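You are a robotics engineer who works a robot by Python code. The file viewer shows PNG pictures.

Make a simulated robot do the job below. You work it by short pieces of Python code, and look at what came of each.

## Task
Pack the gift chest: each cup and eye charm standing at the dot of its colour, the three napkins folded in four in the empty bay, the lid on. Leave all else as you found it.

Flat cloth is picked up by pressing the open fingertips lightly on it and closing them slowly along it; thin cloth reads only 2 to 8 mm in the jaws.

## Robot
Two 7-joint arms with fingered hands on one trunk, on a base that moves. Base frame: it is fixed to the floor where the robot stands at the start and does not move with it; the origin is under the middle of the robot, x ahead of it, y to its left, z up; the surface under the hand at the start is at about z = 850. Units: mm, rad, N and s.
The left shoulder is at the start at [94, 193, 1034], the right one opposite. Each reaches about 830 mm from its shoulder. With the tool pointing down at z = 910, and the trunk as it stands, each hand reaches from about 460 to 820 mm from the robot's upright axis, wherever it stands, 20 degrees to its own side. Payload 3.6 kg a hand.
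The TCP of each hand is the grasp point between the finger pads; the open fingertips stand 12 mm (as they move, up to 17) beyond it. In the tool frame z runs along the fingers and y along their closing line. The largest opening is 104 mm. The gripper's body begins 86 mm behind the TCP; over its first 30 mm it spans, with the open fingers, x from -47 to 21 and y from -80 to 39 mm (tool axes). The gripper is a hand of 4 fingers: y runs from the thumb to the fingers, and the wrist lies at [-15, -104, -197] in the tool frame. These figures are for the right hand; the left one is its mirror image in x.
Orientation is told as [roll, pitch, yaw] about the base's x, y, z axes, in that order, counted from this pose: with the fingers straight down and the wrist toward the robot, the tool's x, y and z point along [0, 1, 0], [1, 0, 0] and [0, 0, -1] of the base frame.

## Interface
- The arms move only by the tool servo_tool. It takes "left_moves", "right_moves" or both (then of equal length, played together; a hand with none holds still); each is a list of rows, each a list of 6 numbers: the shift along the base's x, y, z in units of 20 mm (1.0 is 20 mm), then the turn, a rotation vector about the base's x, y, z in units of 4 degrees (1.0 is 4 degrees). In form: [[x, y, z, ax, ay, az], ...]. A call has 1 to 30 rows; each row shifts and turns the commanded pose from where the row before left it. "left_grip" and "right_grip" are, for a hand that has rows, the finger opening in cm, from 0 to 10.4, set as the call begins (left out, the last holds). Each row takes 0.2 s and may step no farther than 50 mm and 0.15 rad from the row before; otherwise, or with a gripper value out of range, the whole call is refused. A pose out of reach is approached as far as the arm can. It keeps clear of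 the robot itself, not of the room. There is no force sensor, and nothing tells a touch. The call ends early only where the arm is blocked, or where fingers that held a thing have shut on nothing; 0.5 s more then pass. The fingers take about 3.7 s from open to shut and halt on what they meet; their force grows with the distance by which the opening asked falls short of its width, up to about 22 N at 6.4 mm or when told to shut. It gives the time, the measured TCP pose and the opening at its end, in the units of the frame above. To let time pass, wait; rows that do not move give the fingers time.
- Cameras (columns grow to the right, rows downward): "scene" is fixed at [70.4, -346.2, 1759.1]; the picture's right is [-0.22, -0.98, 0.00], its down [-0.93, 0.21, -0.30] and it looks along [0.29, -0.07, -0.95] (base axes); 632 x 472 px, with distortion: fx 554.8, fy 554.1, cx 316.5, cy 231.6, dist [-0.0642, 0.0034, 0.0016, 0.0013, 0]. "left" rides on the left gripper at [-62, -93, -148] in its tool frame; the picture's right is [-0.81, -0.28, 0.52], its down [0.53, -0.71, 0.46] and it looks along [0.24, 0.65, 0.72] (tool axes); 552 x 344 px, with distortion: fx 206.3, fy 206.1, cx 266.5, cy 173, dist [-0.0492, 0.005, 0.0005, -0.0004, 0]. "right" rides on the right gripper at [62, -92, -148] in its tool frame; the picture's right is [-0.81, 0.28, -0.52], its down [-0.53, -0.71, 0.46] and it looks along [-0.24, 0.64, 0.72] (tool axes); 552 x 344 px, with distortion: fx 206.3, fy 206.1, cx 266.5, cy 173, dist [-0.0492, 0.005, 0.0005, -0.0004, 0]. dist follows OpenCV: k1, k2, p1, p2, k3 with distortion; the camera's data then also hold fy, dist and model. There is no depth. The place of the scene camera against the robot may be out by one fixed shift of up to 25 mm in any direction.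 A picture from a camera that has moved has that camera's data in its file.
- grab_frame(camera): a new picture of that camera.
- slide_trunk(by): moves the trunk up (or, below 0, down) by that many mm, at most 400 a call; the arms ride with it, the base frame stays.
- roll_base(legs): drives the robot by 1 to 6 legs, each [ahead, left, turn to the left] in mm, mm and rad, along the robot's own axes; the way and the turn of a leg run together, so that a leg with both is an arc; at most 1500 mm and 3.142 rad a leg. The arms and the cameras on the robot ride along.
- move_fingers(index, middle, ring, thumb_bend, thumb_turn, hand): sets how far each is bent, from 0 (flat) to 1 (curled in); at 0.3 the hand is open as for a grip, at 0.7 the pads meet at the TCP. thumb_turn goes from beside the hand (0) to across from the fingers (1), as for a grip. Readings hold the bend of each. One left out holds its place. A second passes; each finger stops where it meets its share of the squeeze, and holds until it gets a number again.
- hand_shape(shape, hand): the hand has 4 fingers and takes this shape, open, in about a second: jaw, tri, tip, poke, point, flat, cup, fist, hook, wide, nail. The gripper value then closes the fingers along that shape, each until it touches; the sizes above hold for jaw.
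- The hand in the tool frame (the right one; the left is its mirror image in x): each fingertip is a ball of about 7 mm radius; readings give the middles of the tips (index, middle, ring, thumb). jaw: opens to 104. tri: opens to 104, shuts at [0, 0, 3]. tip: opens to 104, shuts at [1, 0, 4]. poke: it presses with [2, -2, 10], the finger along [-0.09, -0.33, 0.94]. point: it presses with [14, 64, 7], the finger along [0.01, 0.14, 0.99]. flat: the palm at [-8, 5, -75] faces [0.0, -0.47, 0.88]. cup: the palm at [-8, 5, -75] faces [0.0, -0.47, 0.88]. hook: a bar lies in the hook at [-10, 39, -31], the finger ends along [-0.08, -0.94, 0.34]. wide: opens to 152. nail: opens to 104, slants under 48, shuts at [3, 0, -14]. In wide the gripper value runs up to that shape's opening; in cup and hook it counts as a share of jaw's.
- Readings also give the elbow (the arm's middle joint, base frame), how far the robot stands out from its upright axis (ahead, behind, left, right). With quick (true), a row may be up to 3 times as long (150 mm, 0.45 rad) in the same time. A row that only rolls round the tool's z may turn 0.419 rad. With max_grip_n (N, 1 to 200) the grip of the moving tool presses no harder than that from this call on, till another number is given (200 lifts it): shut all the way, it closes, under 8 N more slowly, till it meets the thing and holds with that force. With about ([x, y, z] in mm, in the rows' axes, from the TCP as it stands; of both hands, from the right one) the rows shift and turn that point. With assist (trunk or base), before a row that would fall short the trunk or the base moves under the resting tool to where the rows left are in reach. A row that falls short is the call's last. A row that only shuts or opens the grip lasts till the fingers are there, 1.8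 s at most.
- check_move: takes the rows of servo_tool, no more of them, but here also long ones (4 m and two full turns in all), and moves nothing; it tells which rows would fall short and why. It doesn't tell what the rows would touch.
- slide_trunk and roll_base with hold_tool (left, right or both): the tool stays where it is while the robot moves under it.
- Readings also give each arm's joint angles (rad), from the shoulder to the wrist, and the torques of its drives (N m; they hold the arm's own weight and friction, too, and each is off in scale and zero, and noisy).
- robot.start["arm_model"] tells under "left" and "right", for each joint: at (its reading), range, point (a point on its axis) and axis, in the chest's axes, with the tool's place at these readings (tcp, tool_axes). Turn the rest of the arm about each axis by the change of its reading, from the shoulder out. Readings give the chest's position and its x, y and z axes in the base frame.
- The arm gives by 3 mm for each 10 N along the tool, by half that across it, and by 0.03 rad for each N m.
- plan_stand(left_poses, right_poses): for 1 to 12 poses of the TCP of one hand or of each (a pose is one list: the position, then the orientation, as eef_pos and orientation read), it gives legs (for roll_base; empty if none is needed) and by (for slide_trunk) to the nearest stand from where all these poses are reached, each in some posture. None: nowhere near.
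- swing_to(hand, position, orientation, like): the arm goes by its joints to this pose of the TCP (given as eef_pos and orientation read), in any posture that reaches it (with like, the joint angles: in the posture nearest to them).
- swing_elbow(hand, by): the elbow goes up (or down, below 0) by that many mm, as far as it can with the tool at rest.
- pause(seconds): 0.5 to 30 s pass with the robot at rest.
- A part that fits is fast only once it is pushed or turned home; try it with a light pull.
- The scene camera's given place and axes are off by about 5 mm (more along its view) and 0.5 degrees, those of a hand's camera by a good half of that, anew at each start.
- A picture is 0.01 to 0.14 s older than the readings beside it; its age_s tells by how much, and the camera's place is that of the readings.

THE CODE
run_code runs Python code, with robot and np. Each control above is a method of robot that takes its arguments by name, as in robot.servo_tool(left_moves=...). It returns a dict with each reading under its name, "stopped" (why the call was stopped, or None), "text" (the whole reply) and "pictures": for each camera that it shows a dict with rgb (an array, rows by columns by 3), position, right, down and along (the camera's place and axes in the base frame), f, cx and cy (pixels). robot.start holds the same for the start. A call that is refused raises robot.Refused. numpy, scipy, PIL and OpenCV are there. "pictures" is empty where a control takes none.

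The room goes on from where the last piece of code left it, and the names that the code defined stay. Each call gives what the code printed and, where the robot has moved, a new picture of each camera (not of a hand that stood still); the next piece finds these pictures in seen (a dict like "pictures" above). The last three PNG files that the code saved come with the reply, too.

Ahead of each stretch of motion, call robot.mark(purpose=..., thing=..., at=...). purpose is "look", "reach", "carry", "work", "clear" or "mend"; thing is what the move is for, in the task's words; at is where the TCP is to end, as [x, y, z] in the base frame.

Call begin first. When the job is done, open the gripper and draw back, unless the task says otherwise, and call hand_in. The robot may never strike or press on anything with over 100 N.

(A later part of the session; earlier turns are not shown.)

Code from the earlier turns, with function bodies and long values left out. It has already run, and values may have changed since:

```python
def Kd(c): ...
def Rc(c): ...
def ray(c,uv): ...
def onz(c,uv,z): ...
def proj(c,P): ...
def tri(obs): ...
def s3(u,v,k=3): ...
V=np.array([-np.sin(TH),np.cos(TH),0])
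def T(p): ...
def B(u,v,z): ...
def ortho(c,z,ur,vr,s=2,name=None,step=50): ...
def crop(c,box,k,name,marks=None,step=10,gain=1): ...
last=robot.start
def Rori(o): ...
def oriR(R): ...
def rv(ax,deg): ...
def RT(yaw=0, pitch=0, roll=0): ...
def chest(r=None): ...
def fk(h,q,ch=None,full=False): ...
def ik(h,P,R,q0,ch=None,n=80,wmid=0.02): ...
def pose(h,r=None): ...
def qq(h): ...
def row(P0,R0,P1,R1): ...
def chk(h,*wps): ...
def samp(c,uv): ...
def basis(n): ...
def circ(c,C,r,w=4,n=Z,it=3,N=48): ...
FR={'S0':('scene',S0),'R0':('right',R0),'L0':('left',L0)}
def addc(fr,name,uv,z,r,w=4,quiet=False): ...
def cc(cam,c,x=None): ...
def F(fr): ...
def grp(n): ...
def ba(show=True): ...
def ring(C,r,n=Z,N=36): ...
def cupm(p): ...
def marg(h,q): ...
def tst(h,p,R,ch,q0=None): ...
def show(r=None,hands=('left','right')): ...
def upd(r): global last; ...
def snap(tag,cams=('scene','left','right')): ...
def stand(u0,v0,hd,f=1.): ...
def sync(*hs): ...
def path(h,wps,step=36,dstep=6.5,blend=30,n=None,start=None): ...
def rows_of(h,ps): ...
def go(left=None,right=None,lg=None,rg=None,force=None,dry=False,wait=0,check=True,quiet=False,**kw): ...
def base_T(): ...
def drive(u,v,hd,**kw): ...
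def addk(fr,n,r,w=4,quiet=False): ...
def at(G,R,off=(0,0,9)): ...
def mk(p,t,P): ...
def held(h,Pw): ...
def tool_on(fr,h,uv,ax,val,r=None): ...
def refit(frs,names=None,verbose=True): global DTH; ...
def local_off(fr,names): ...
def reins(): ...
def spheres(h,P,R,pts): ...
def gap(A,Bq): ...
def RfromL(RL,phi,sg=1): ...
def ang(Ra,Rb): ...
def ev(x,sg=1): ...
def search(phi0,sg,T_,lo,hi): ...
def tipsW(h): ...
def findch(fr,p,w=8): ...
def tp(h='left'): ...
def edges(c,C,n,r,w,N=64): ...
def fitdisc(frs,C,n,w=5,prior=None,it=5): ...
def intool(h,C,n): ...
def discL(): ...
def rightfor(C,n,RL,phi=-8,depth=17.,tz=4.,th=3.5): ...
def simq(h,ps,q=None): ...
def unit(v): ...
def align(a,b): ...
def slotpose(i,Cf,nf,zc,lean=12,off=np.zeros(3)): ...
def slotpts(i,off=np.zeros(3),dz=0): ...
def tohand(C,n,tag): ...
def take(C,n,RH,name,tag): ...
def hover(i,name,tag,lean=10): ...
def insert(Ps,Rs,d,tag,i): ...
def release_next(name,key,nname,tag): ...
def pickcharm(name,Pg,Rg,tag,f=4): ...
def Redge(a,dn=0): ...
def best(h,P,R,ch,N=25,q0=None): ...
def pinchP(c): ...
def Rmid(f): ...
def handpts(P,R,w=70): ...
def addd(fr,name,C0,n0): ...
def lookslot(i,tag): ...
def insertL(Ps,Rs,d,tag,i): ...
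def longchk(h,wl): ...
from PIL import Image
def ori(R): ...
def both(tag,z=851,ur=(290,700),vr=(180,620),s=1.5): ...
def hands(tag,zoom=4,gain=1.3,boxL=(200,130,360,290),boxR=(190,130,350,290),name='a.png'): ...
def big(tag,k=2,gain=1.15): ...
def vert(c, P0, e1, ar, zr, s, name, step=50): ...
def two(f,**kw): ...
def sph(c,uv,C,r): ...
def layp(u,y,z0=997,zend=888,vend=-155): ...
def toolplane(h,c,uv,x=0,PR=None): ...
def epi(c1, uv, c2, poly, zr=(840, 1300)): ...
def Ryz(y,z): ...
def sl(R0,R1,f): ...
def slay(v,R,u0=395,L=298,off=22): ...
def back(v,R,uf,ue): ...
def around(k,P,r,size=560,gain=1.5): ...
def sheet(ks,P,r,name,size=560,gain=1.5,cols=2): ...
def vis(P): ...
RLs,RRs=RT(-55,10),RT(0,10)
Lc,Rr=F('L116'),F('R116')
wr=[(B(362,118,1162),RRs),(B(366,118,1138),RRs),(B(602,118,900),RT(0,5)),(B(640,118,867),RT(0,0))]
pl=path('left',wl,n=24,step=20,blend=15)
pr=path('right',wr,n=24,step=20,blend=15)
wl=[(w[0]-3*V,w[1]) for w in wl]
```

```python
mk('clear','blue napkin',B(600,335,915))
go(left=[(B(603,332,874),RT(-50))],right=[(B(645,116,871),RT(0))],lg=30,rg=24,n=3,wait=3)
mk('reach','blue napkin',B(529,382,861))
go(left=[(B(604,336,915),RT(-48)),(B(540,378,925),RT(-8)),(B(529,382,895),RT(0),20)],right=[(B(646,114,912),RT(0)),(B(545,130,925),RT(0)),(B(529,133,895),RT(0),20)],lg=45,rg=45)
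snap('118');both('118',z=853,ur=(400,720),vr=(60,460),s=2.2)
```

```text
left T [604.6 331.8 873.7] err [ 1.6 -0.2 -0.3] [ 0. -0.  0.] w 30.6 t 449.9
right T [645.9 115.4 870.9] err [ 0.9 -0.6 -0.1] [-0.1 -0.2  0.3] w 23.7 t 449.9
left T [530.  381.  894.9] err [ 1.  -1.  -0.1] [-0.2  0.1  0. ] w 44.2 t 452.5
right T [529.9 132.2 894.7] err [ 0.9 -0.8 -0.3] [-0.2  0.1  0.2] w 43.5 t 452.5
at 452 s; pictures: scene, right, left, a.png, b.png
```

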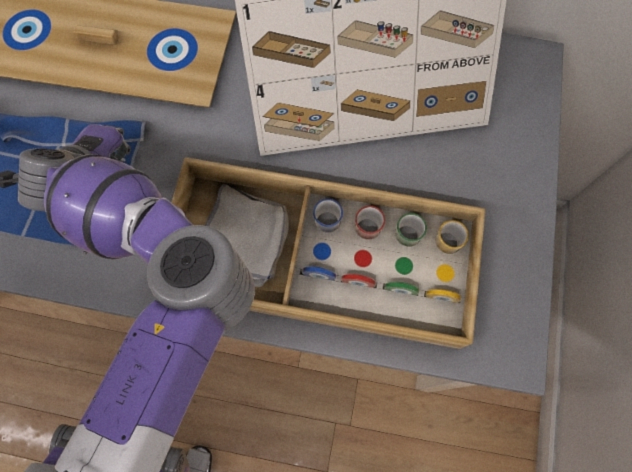

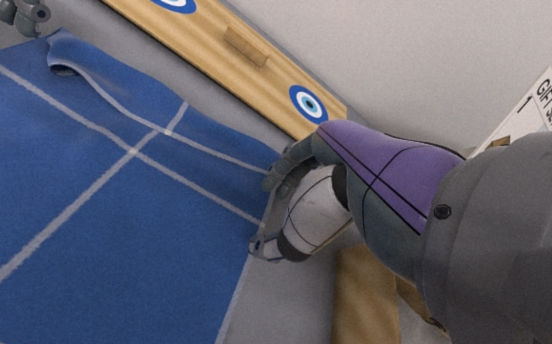

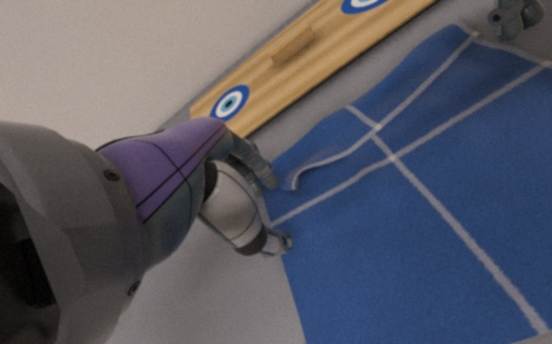

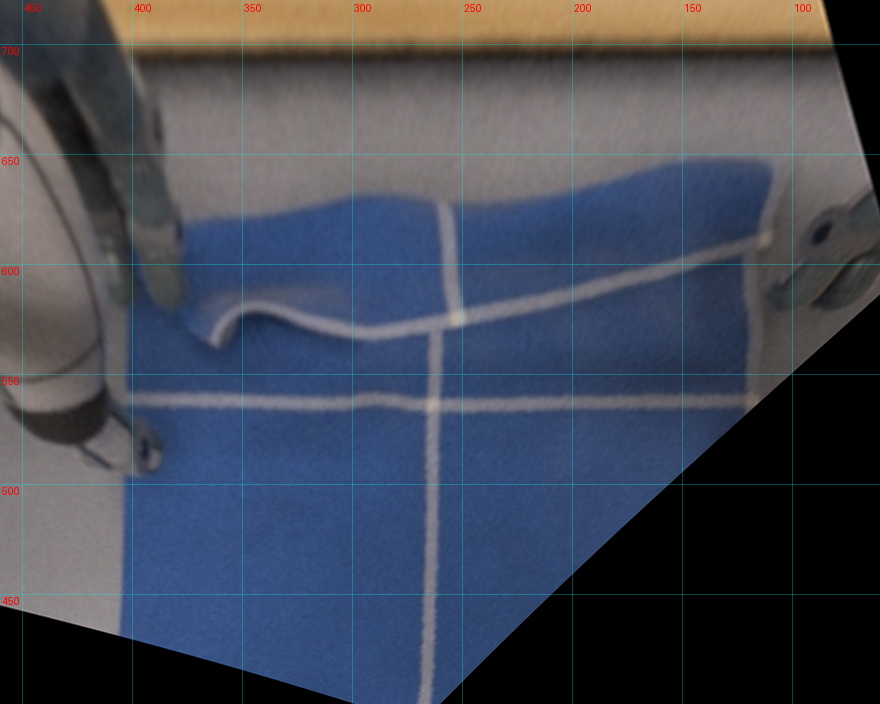

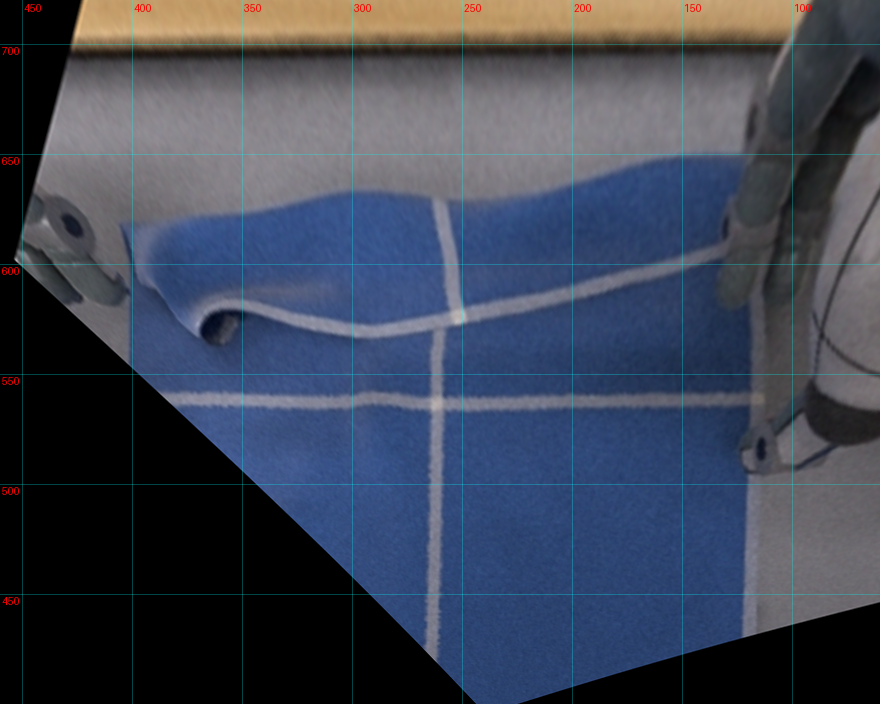

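```python
go(left=[(B(529,386,860.5),RT(0))],right=[(B(529,134,860.5),RT(0))],lg=41,rg=42,step=14)
snap('119')
mk('work','blue napkin',B(529,386,900))
go(left=[],right=[],lg=0,rg=0,force=16,wait=8)
snap('120')
go(left=[(B(528,384,900),RT(0))],right=[(B(528,135,900),RT(0))],step=14)
show();snap('121');hands('120',name='c.png');big('121')
```

```text
left T [530.3 385.1 862.1] err [ 1.3 -0.9  1.6] [-0.2  0.1 -0.1] w 41.4 t 453.7
right T [530.2 133.8 862.3] err [ 1.2 -0.2  1.8] [-0.2 -0.1  0.2] w 42.3 t 453.7
left T [529.8 385.5 860.7] err [ 0.8 -0.5  0.2] [-0.2  0.1 -0.1] w 0.0 t 457.4
right T [530.  133.9 862.7] err [ 1.  -0.1  2.2] [-0.  -0.1  0.3] w 0.0 t 457.4
left T [529.6 383.8 900. ] err [ 1.6 -0.2  0. ] [-0.1  0.  -0.1] w 0.0 t 458.9
right T [529.2 133.8 900.4] err [ 1.2 -1.2  0.4] [-0.2 -0.1  0.2] w 0.0 t 458.9
t 458.9 stopped None
left T [529.6 383.8 900. ] rpyT [-0.1  0.  -0.1] w 0.0 tri q [1.738, 0.997, -1.585, 1.714, 0.874, -0.922, 0.953] elbT [ 196.   564.3 1161. ]
   bend [0.7, 0.73, 1.0, 0.75, 1.0] tips [[-10.3, 1.0, 3.9], [9.8, -2.3, 1.4], [24.4, -5.2, -61.7], [0.0, 1.8, -0.1]]
right T [529.2 133.8 900.4] rpyT [-0.1 -0.1  0.2] w 0.0 tri q [1.918, 0.321, -1.827, 1.576, 0.817, -1.175, 1.511] elbT [ 318.  -138.1 1179. ]
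   bend [0.7, 0.71, 1.0, 0.7, 1.0] tips [[8.8, 2.7, 3.9], [-6.5, 1.9, 4.8], [-25.1, -3.4, -66.6], [-0.3, -9.1, 3.7]]
at 459 s; pictures: scene, right, left, c.png, a.png, b.png
```

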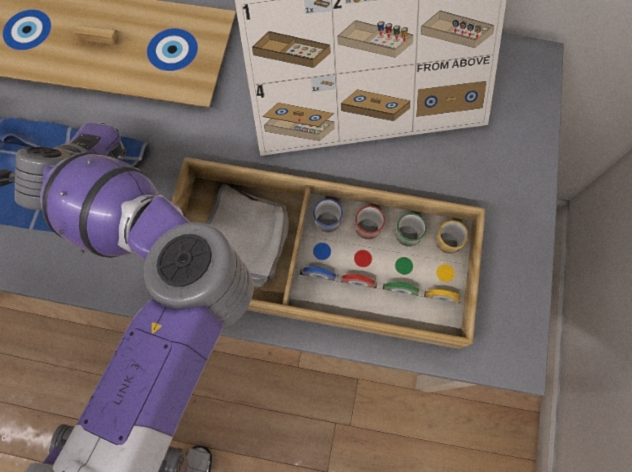

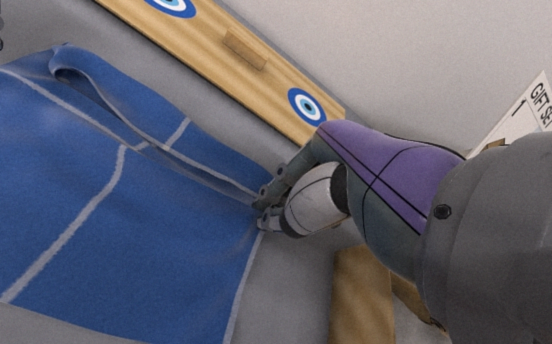

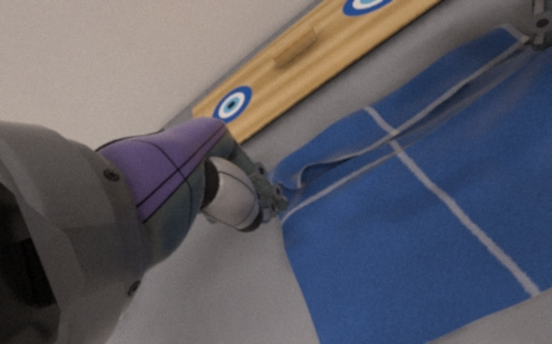

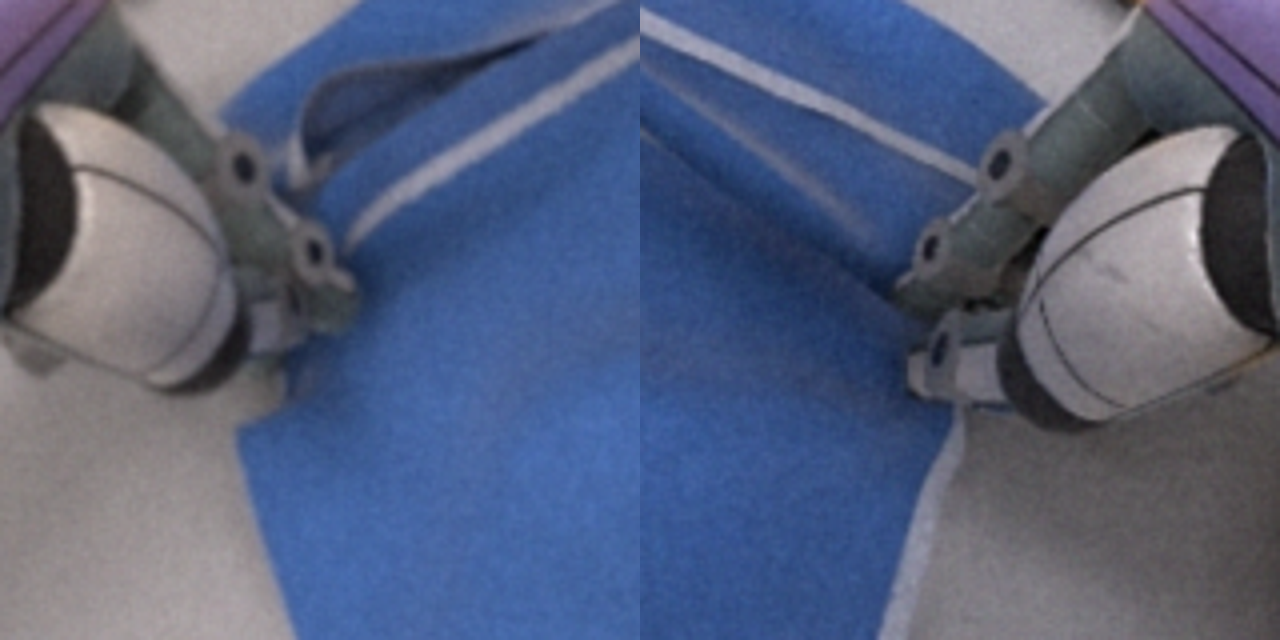

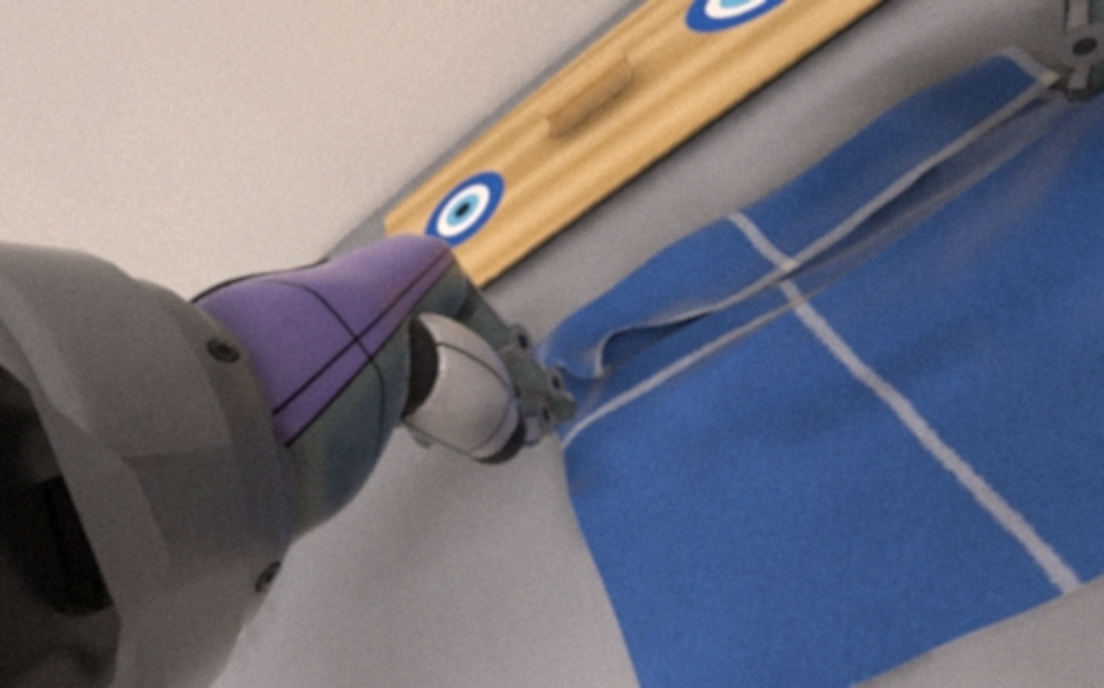

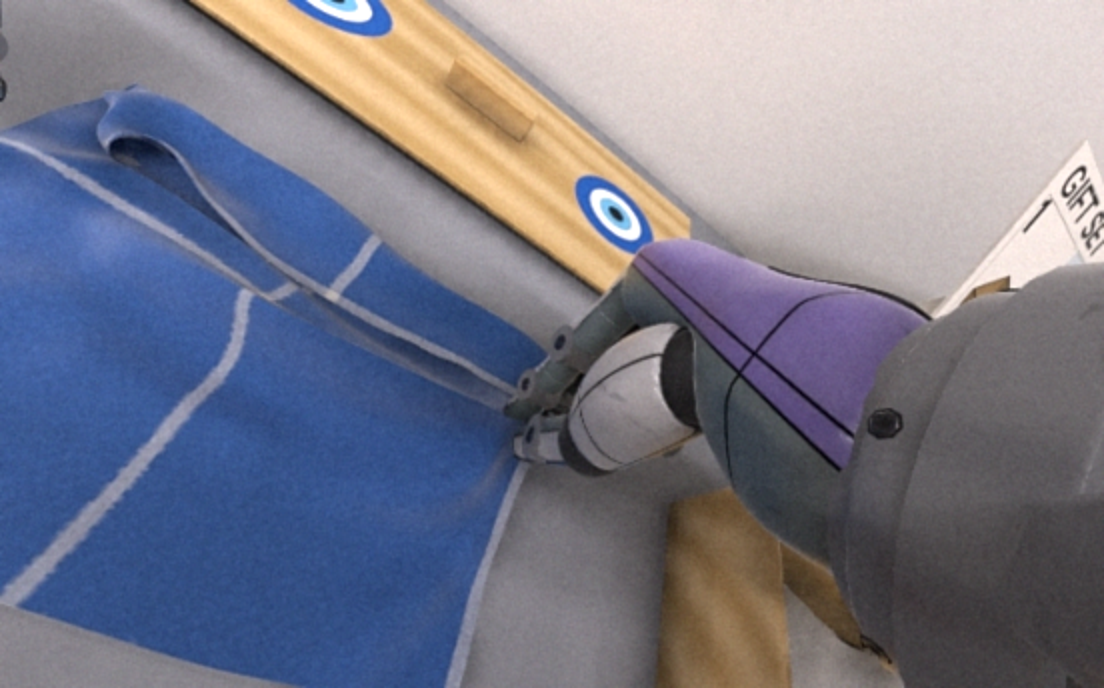

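```python
both('121',z=854,ur=(440,660),vr=(250,450),s=4)
```

```text
at 459 s; pictures: a.png, b.png
```

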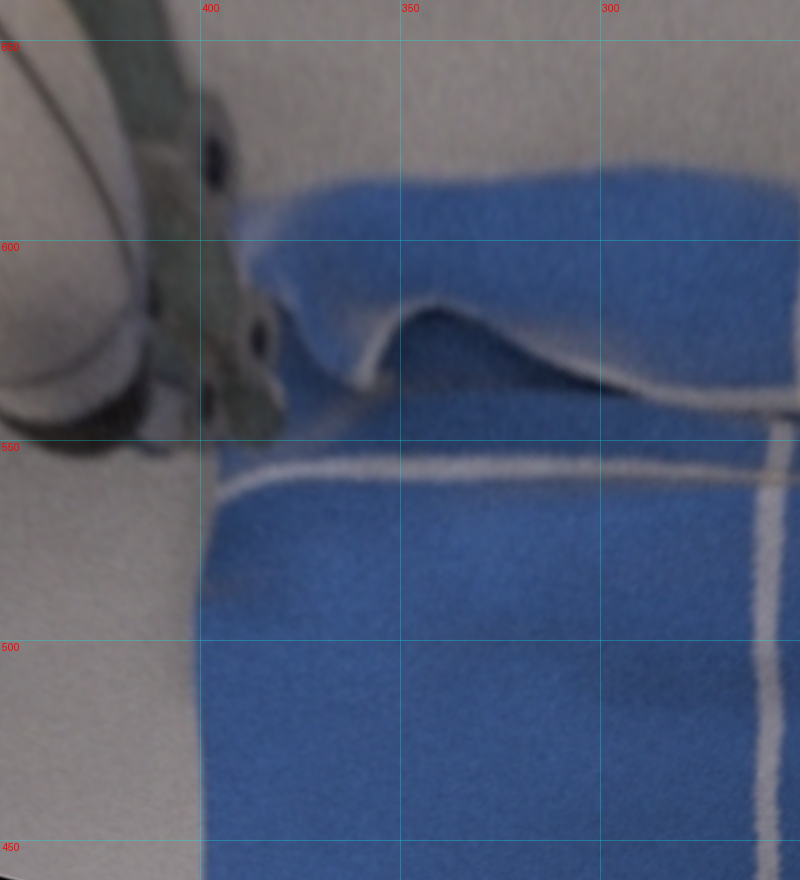

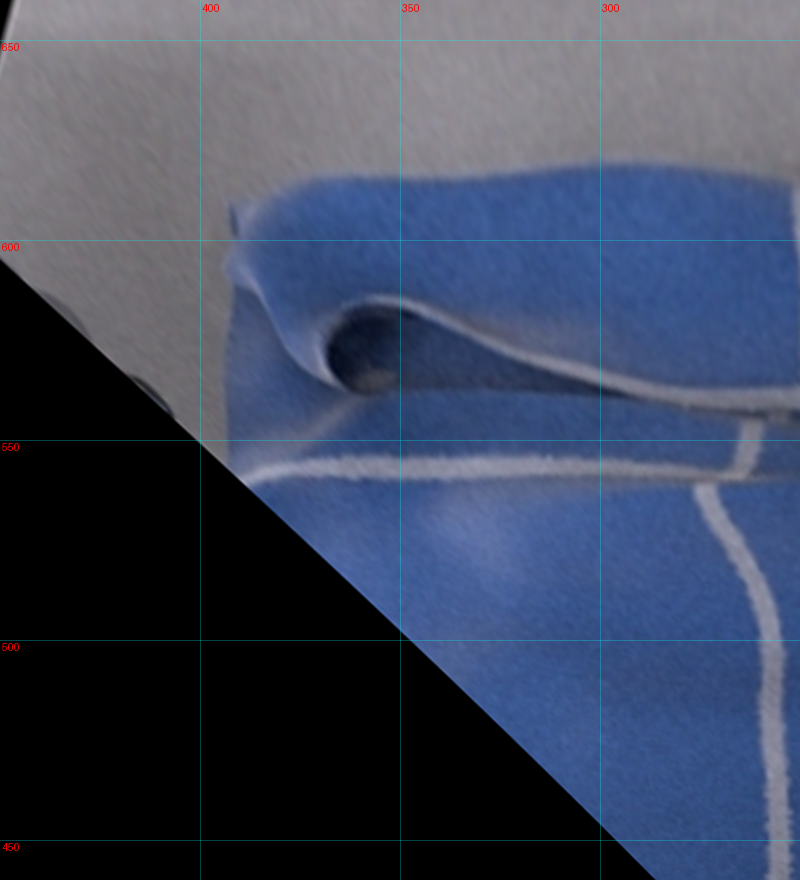

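```python
mk('mend','blue napkin',B(530,377,859))
go(left=[(B(529,378,890),RT(8))],lg=46,n=4,wait=4)
go(left=[(B(529.5,377,859),RT(8))],step=14)
print(last['left_fingertips']);snap('122',['left'])
go(left=[],lg=0,force=18,wait=8)
snap('123',['left'])
mk('work','blue napkin',B(528,377,900))
go(left=[(B(528,377,900),RT(4))],step=14)
show();snap('124')
ims=[Image.fromarray(np.clip(FR['L'+k][1]['rgb']*1.5,0,255).astype('u1')).crop((200,130,360,290)).resize((480,480),Image.BICUBIC) for k in ('122','123','124')]
I=Image.new('RGB',(1440,480));[I.paste(m,(480*i,0)) for i,m in enumerate(ims)];I.save('a.png')
```

```text
left T [529.9 377.3 889.9] err [ 0.9 -0.7 -0.1] [ 0.   0.  -0.2] w 45.3 t 460.7
left T [530.9 376.2 862.4] err [ 1.4 -0.8  3.4] [-0.1 -0.1 -0.2] w 45.1 t 462.0
[[-9.4, 28.8, 4.6], [8.3, 30.3, 4.6], [24.9, -7.4, -55.0], [-0.2, -32.3, 2.8]]
left T [531.7 375.9 862.5] err [ 2.2 -1.1  3.5] [-0.1 -0.1 -0.2] w 0.0 t 465.9
left T [528.7 376.6 900.2] err [ 0.7 -0.4  0.2] [0.1 0.3 0.2] w 0.0 t 467.2
t 467.2 stopped None
left T [528.7 376.6 900.2] rpyT [-0.   0.3  4.2] w 0.0 tri q [1.71, 0.97, -1.543, 1.731, 0.822, -1.007, 1.051] elbT [ 201.6  559.  1155. ]
   bend [0.7, 0.71, 1.0, 0.69, 1.0] tips [[-3.9, 2.7, 4.6], [6.5, 2.3, 3.9], [25.1, -4.8, -66.0], [0.2, -11.0, 3.9]]
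right T [529.1 133.7 899.9] rpyT [-0.1  0.   0.2] w 0.0 tri q [1.916, 0.321, -1.827, 1.576, 0.817, -1.175, 1.511] elbT [ 318.  -138.1 1179. ]
   bend [0.7, 0.71, 1.0, 0.7, 1.0] tips [[8.8, 2.7, 3.9], [-6.5, 1.9, 4.8], [-25.1, -3.4, -66.6], [-0.3, -9.1, 3.7]]
at 467 s; pictures: scene, left, a.png
```

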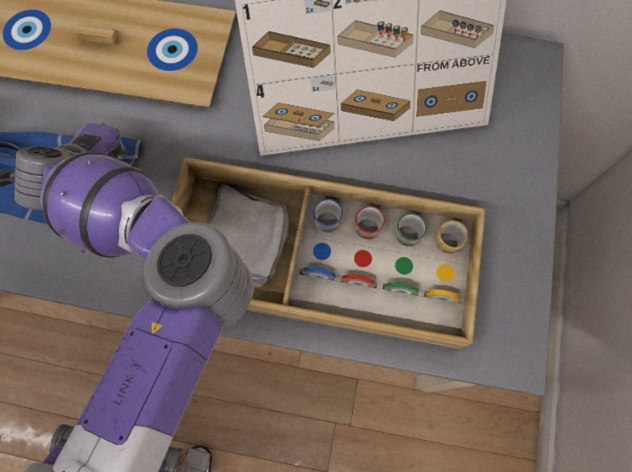

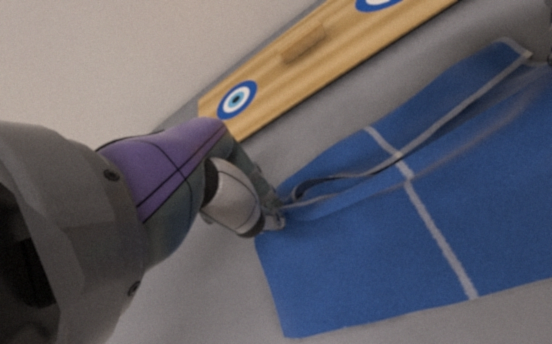

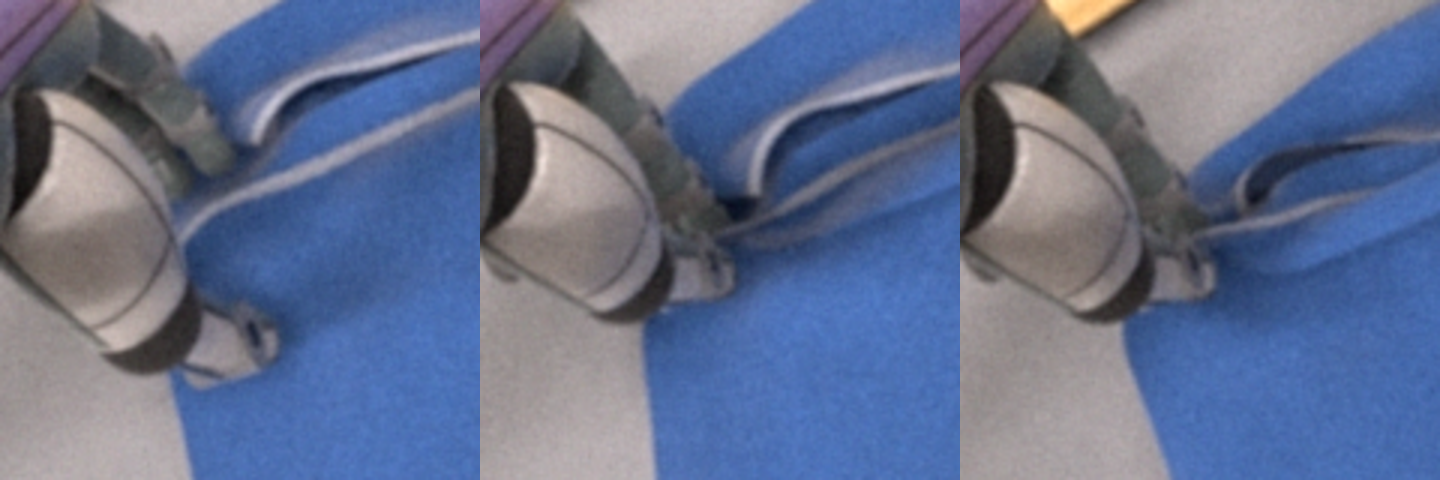

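```python
mk('work','blue napkin',B(400,377,1035))
vv={'left':377,'right':134}
two(lambda h:[(B(515,vv[h],990),RT(0),24),(B(480,vv[h],1040),RT(0),24),(B(385,vv[h],1035),RT(0),24)],wait=2)
snap('125');big('125');crop(FR['S125'][1],(0,100,200,300),4,'c.png',gain=1.4,step=20)
```

```text
left T [ 385.8  376.3 1034.9] err [ 0.8 -0.7 -0.1] [0.1 0.3 0.2] w 0.0 t 470.1
right T [ 386.2  133.4 1035.2] err [ 1.2 -0.6  0.2] [-0.2 -0.1  0.2] w 0.0 t 470.1
at 470 s; pictures: scene, right, left, a.png, b.png, c.png
```

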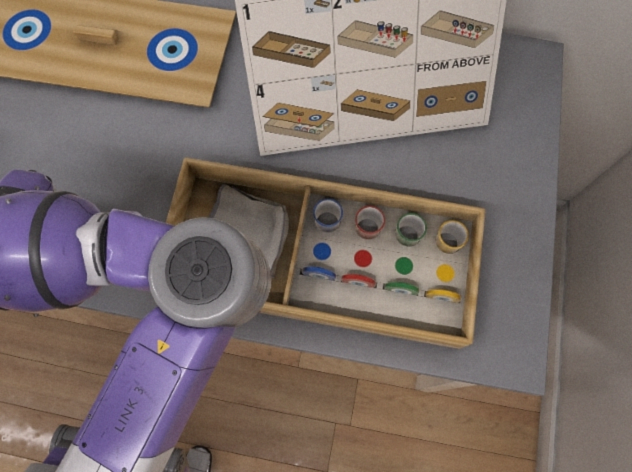

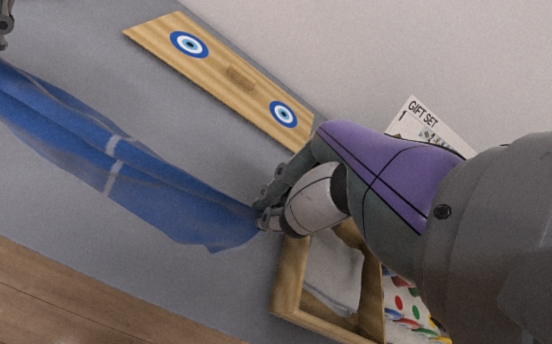

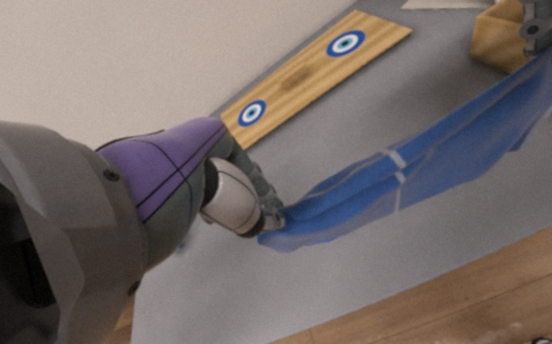

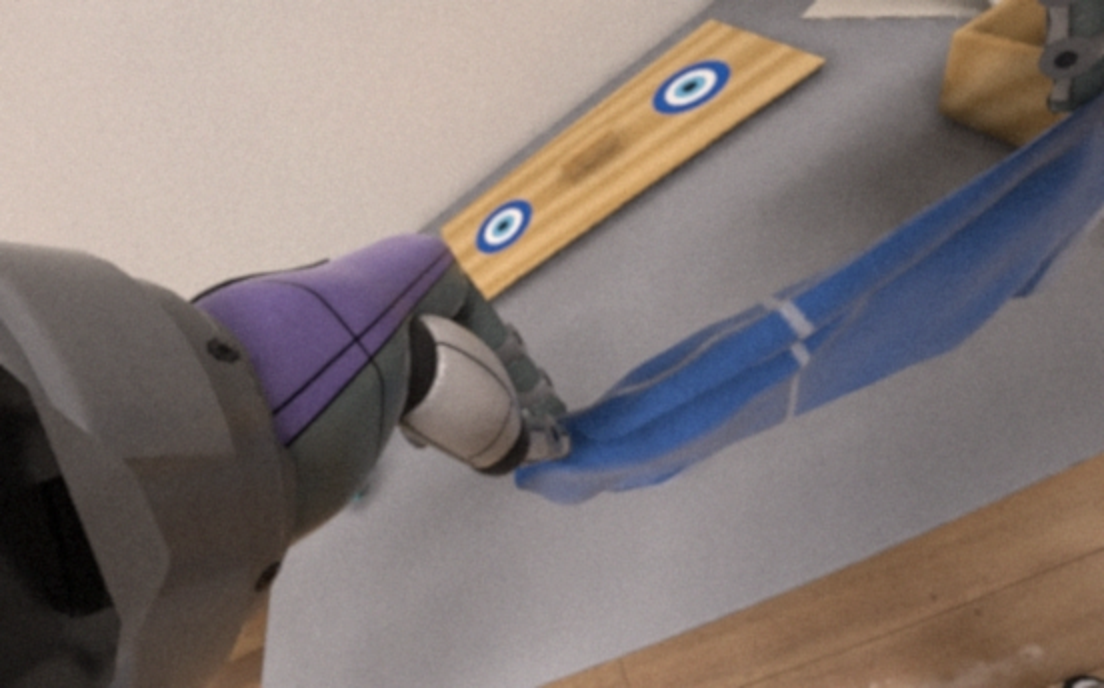

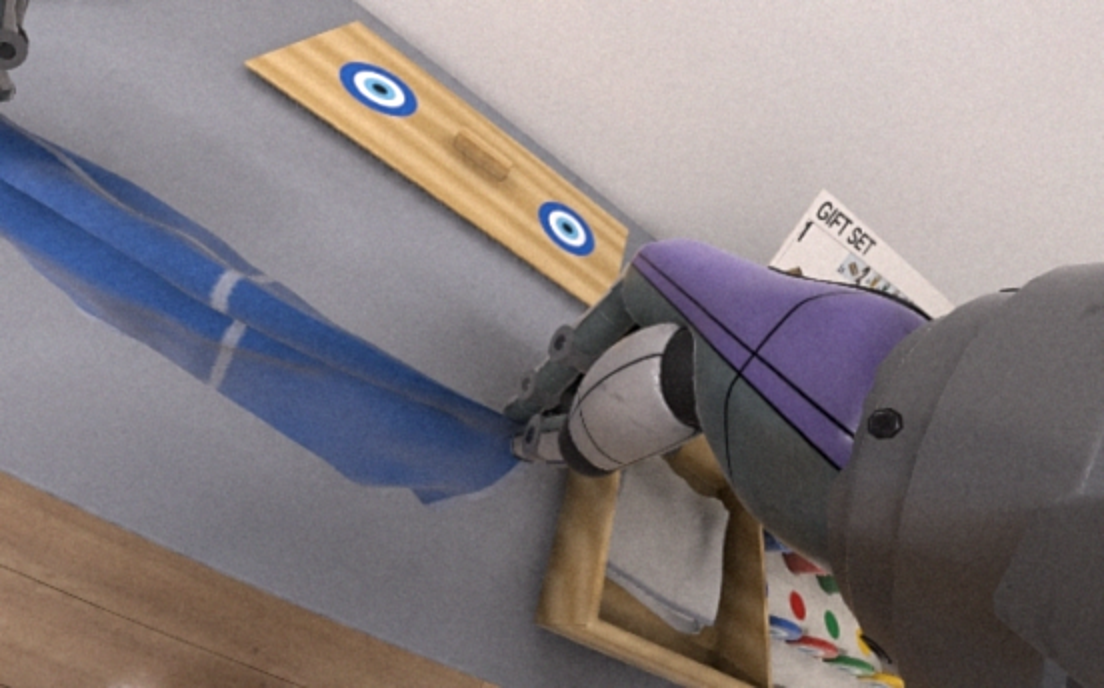

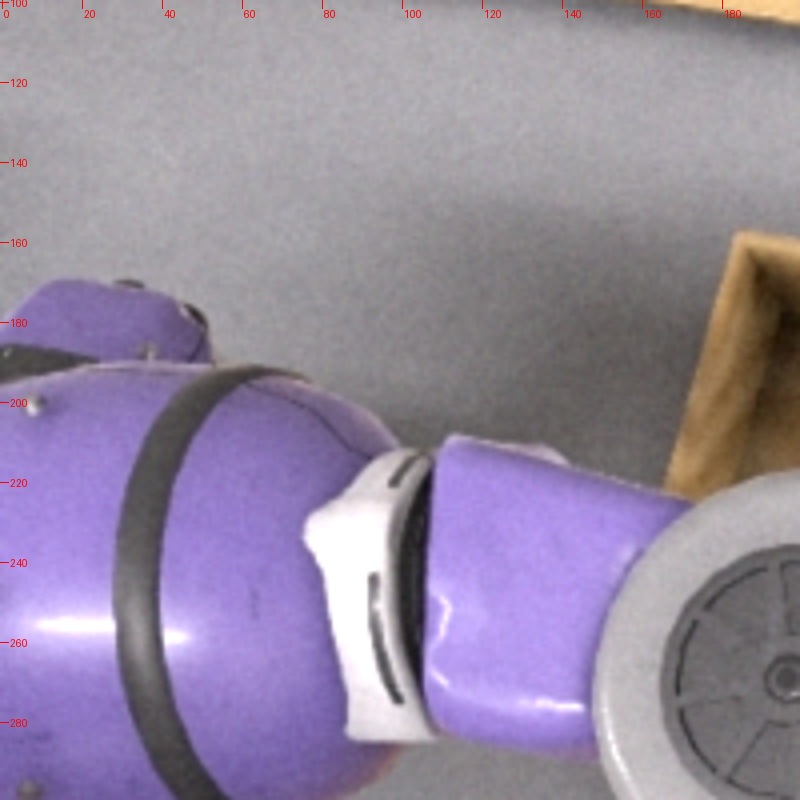

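```python
p,e=tri([(F('L125'),(396,208)),(F('R125'),(107,193))]);print(T(p),e)
mk('work','blue napkin',B(528,377,871))
two(lambda h:[(B(366,vv[h],1008),RT(0),16),(B(378,vv[h],988),RT(0),14),(B(450,vv[h],925),RT(0),18),(B(505,vv[h],882),RT(0),16),(B(528,vv[h],871),RT(0),12)],blend=15)
mk('clear','blue napkin',B(430,390,950))
two(lambda h:[(B(540,vv[h],873),RT(0))],lg=26,rg=26,n=4,wait=1)
mk('reach','blue napkin',B(405,255,860))
go(left=[(B(538,377,915),RT(0)),(B(430,385,955),RT(-30))],right=[(B(540,134,915),RT(0)),(B(500,135,960),RT(50))],lg=50,rg=50)
snap('126');both('126',z=856,ur=(320,620),vr=(60,460),s=2.3)
```

```text
[370.3 273.6 923.8] [0.1, 0.1]
left T [529.1 376.5 871.3] err [ 1.1 -0.5  0.3] [0.  0.1 0.2] w 0.0 t 474.5
right T [528.9 133.2 870.6] err [ 0.9 -0.8 -0.4] [-0.1  0.   0.3] w 0.0 t 474.5
left T [540.8 376.2 872.6] err [ 0.8 -0.8 -0.4] [0.  0.1 0.2] w 26.7 t 475.7
right T [541.3 133.1 873. ] err [ 1.3 -0.9  0. ] [-0.1  0.   0.2] w 26.7 t 475.7
left T [431.1 384.9 955. ] err [ 1.1 -0.1  0. ] [-0.1 -0.1 -0.1] w 48.5 t 478.4
right T [501.1 134.3 960.6] err [ 1.1 -0.7  0.6] [ 0.  -0.3  0.1] w 48.5 t 478.4
at 478 s; pictures: scene, right, left, a.png, b.png
```

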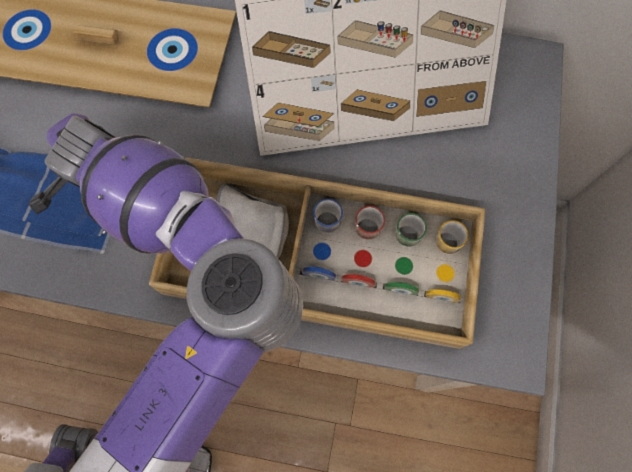

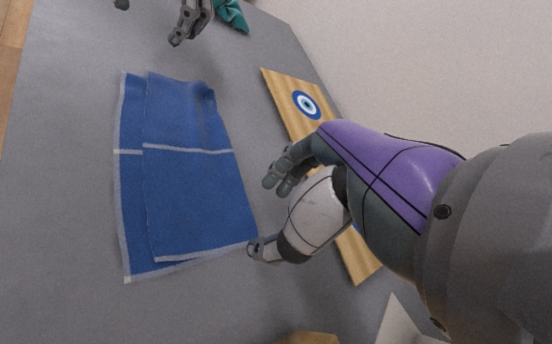

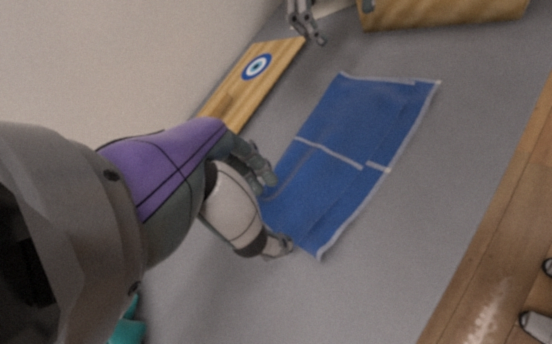

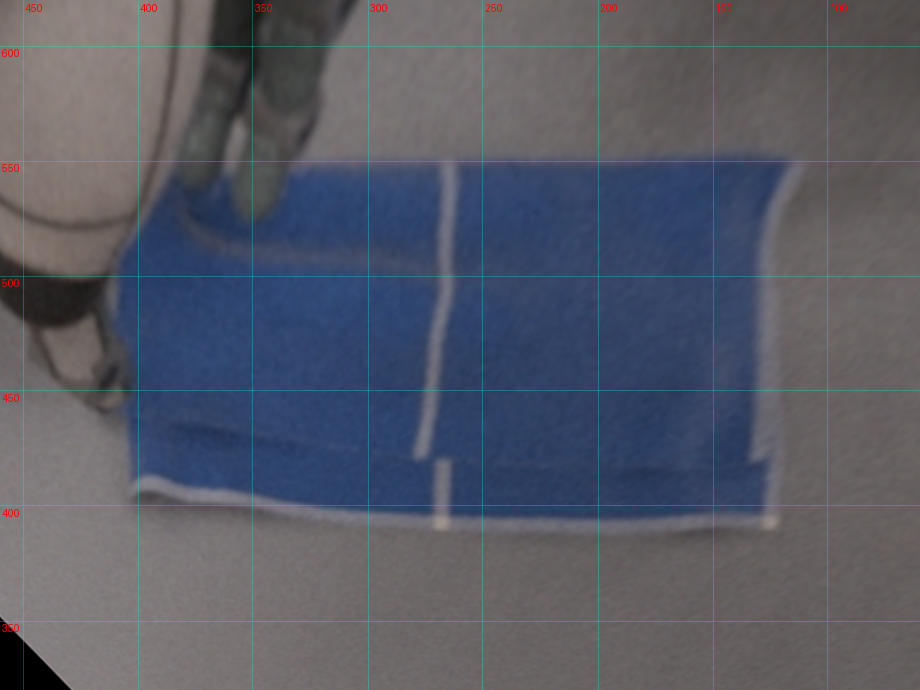

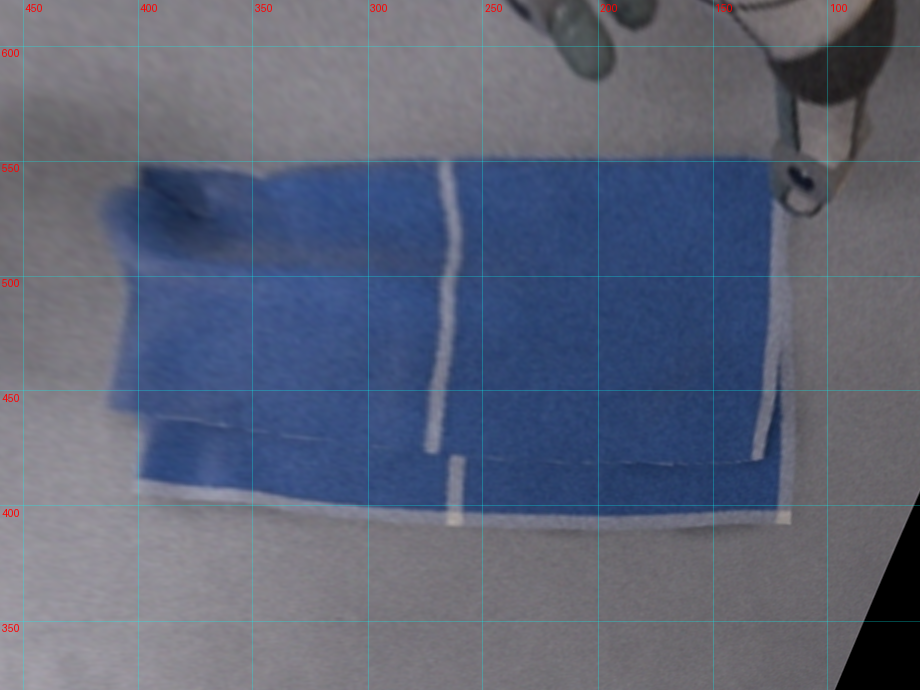

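```python
snap('127',('scene','left','right'))
show()
import inspect
both('127',853,(330,640),(60,470),2)
```

```text
t 478.4 stopped None
left T [431.1 384.9 955. ] rpyT [  0.   -0.1 -30.1] w 48.5 tri q [1.838, 1.323, -1.587, 2.028, 1.311, -0.803, 0.248] elbT [ 111.8  612.8 1194. ]
   bend [0.51, 0.51, 0.95, 0.51, 1.0] tips [[-10.0, 32.1, 4.0], [8.9, 31.4, 3.6], [25.1, -6.3, -55.6], [0.0, -33.0, 3.0]]
right T [501.1 134.3 960.6] rpyT [-0.1 -0.2 50.1] w 48.5 tri q [2.068, 0.522, -1.84, 1.66, 1.374, -0.717, 0.389] elbT [ 299.9 -197.1 1224. ]
   bend [0.51, 0.51, 0.95, 0.52, 1.0] tips [[9.0, 32.3, 3.6], [-9.0, 32.2, 3.7], [-24.5, -6.4, -55.0], [0.1, -32.3, 3.1]]
at 478 s; pictures: a.png, b.png
```

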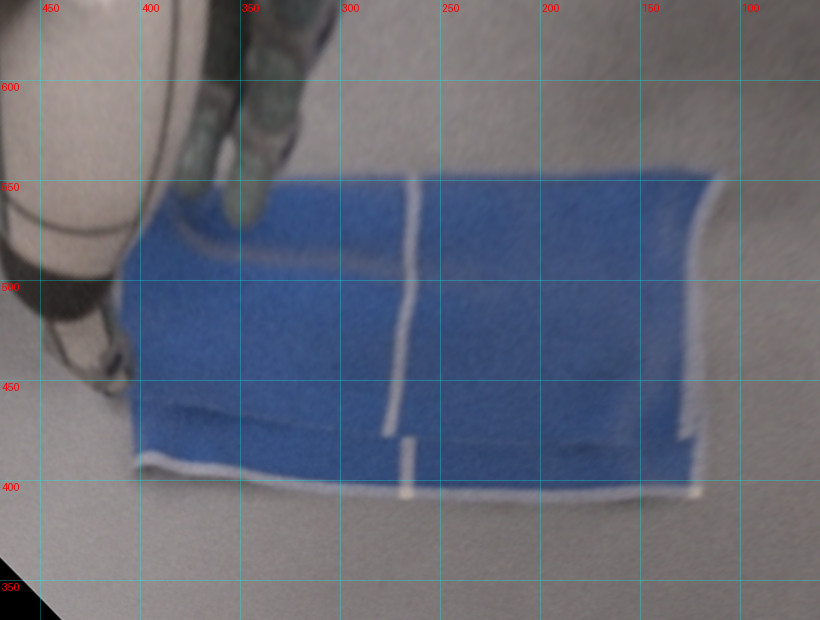

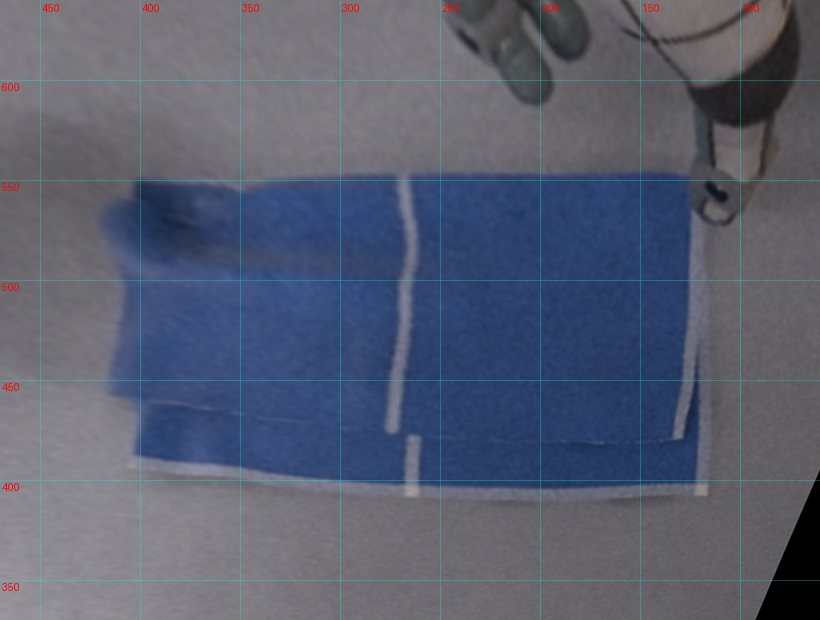

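```python
big('127')
Image.fromarray(FR['S127'][1]['rgb']).resize((1264,944),Image.BICUBIC).save('c.png')
```

```text
at 478 s; pictures: a.png, b.png, c.png
```

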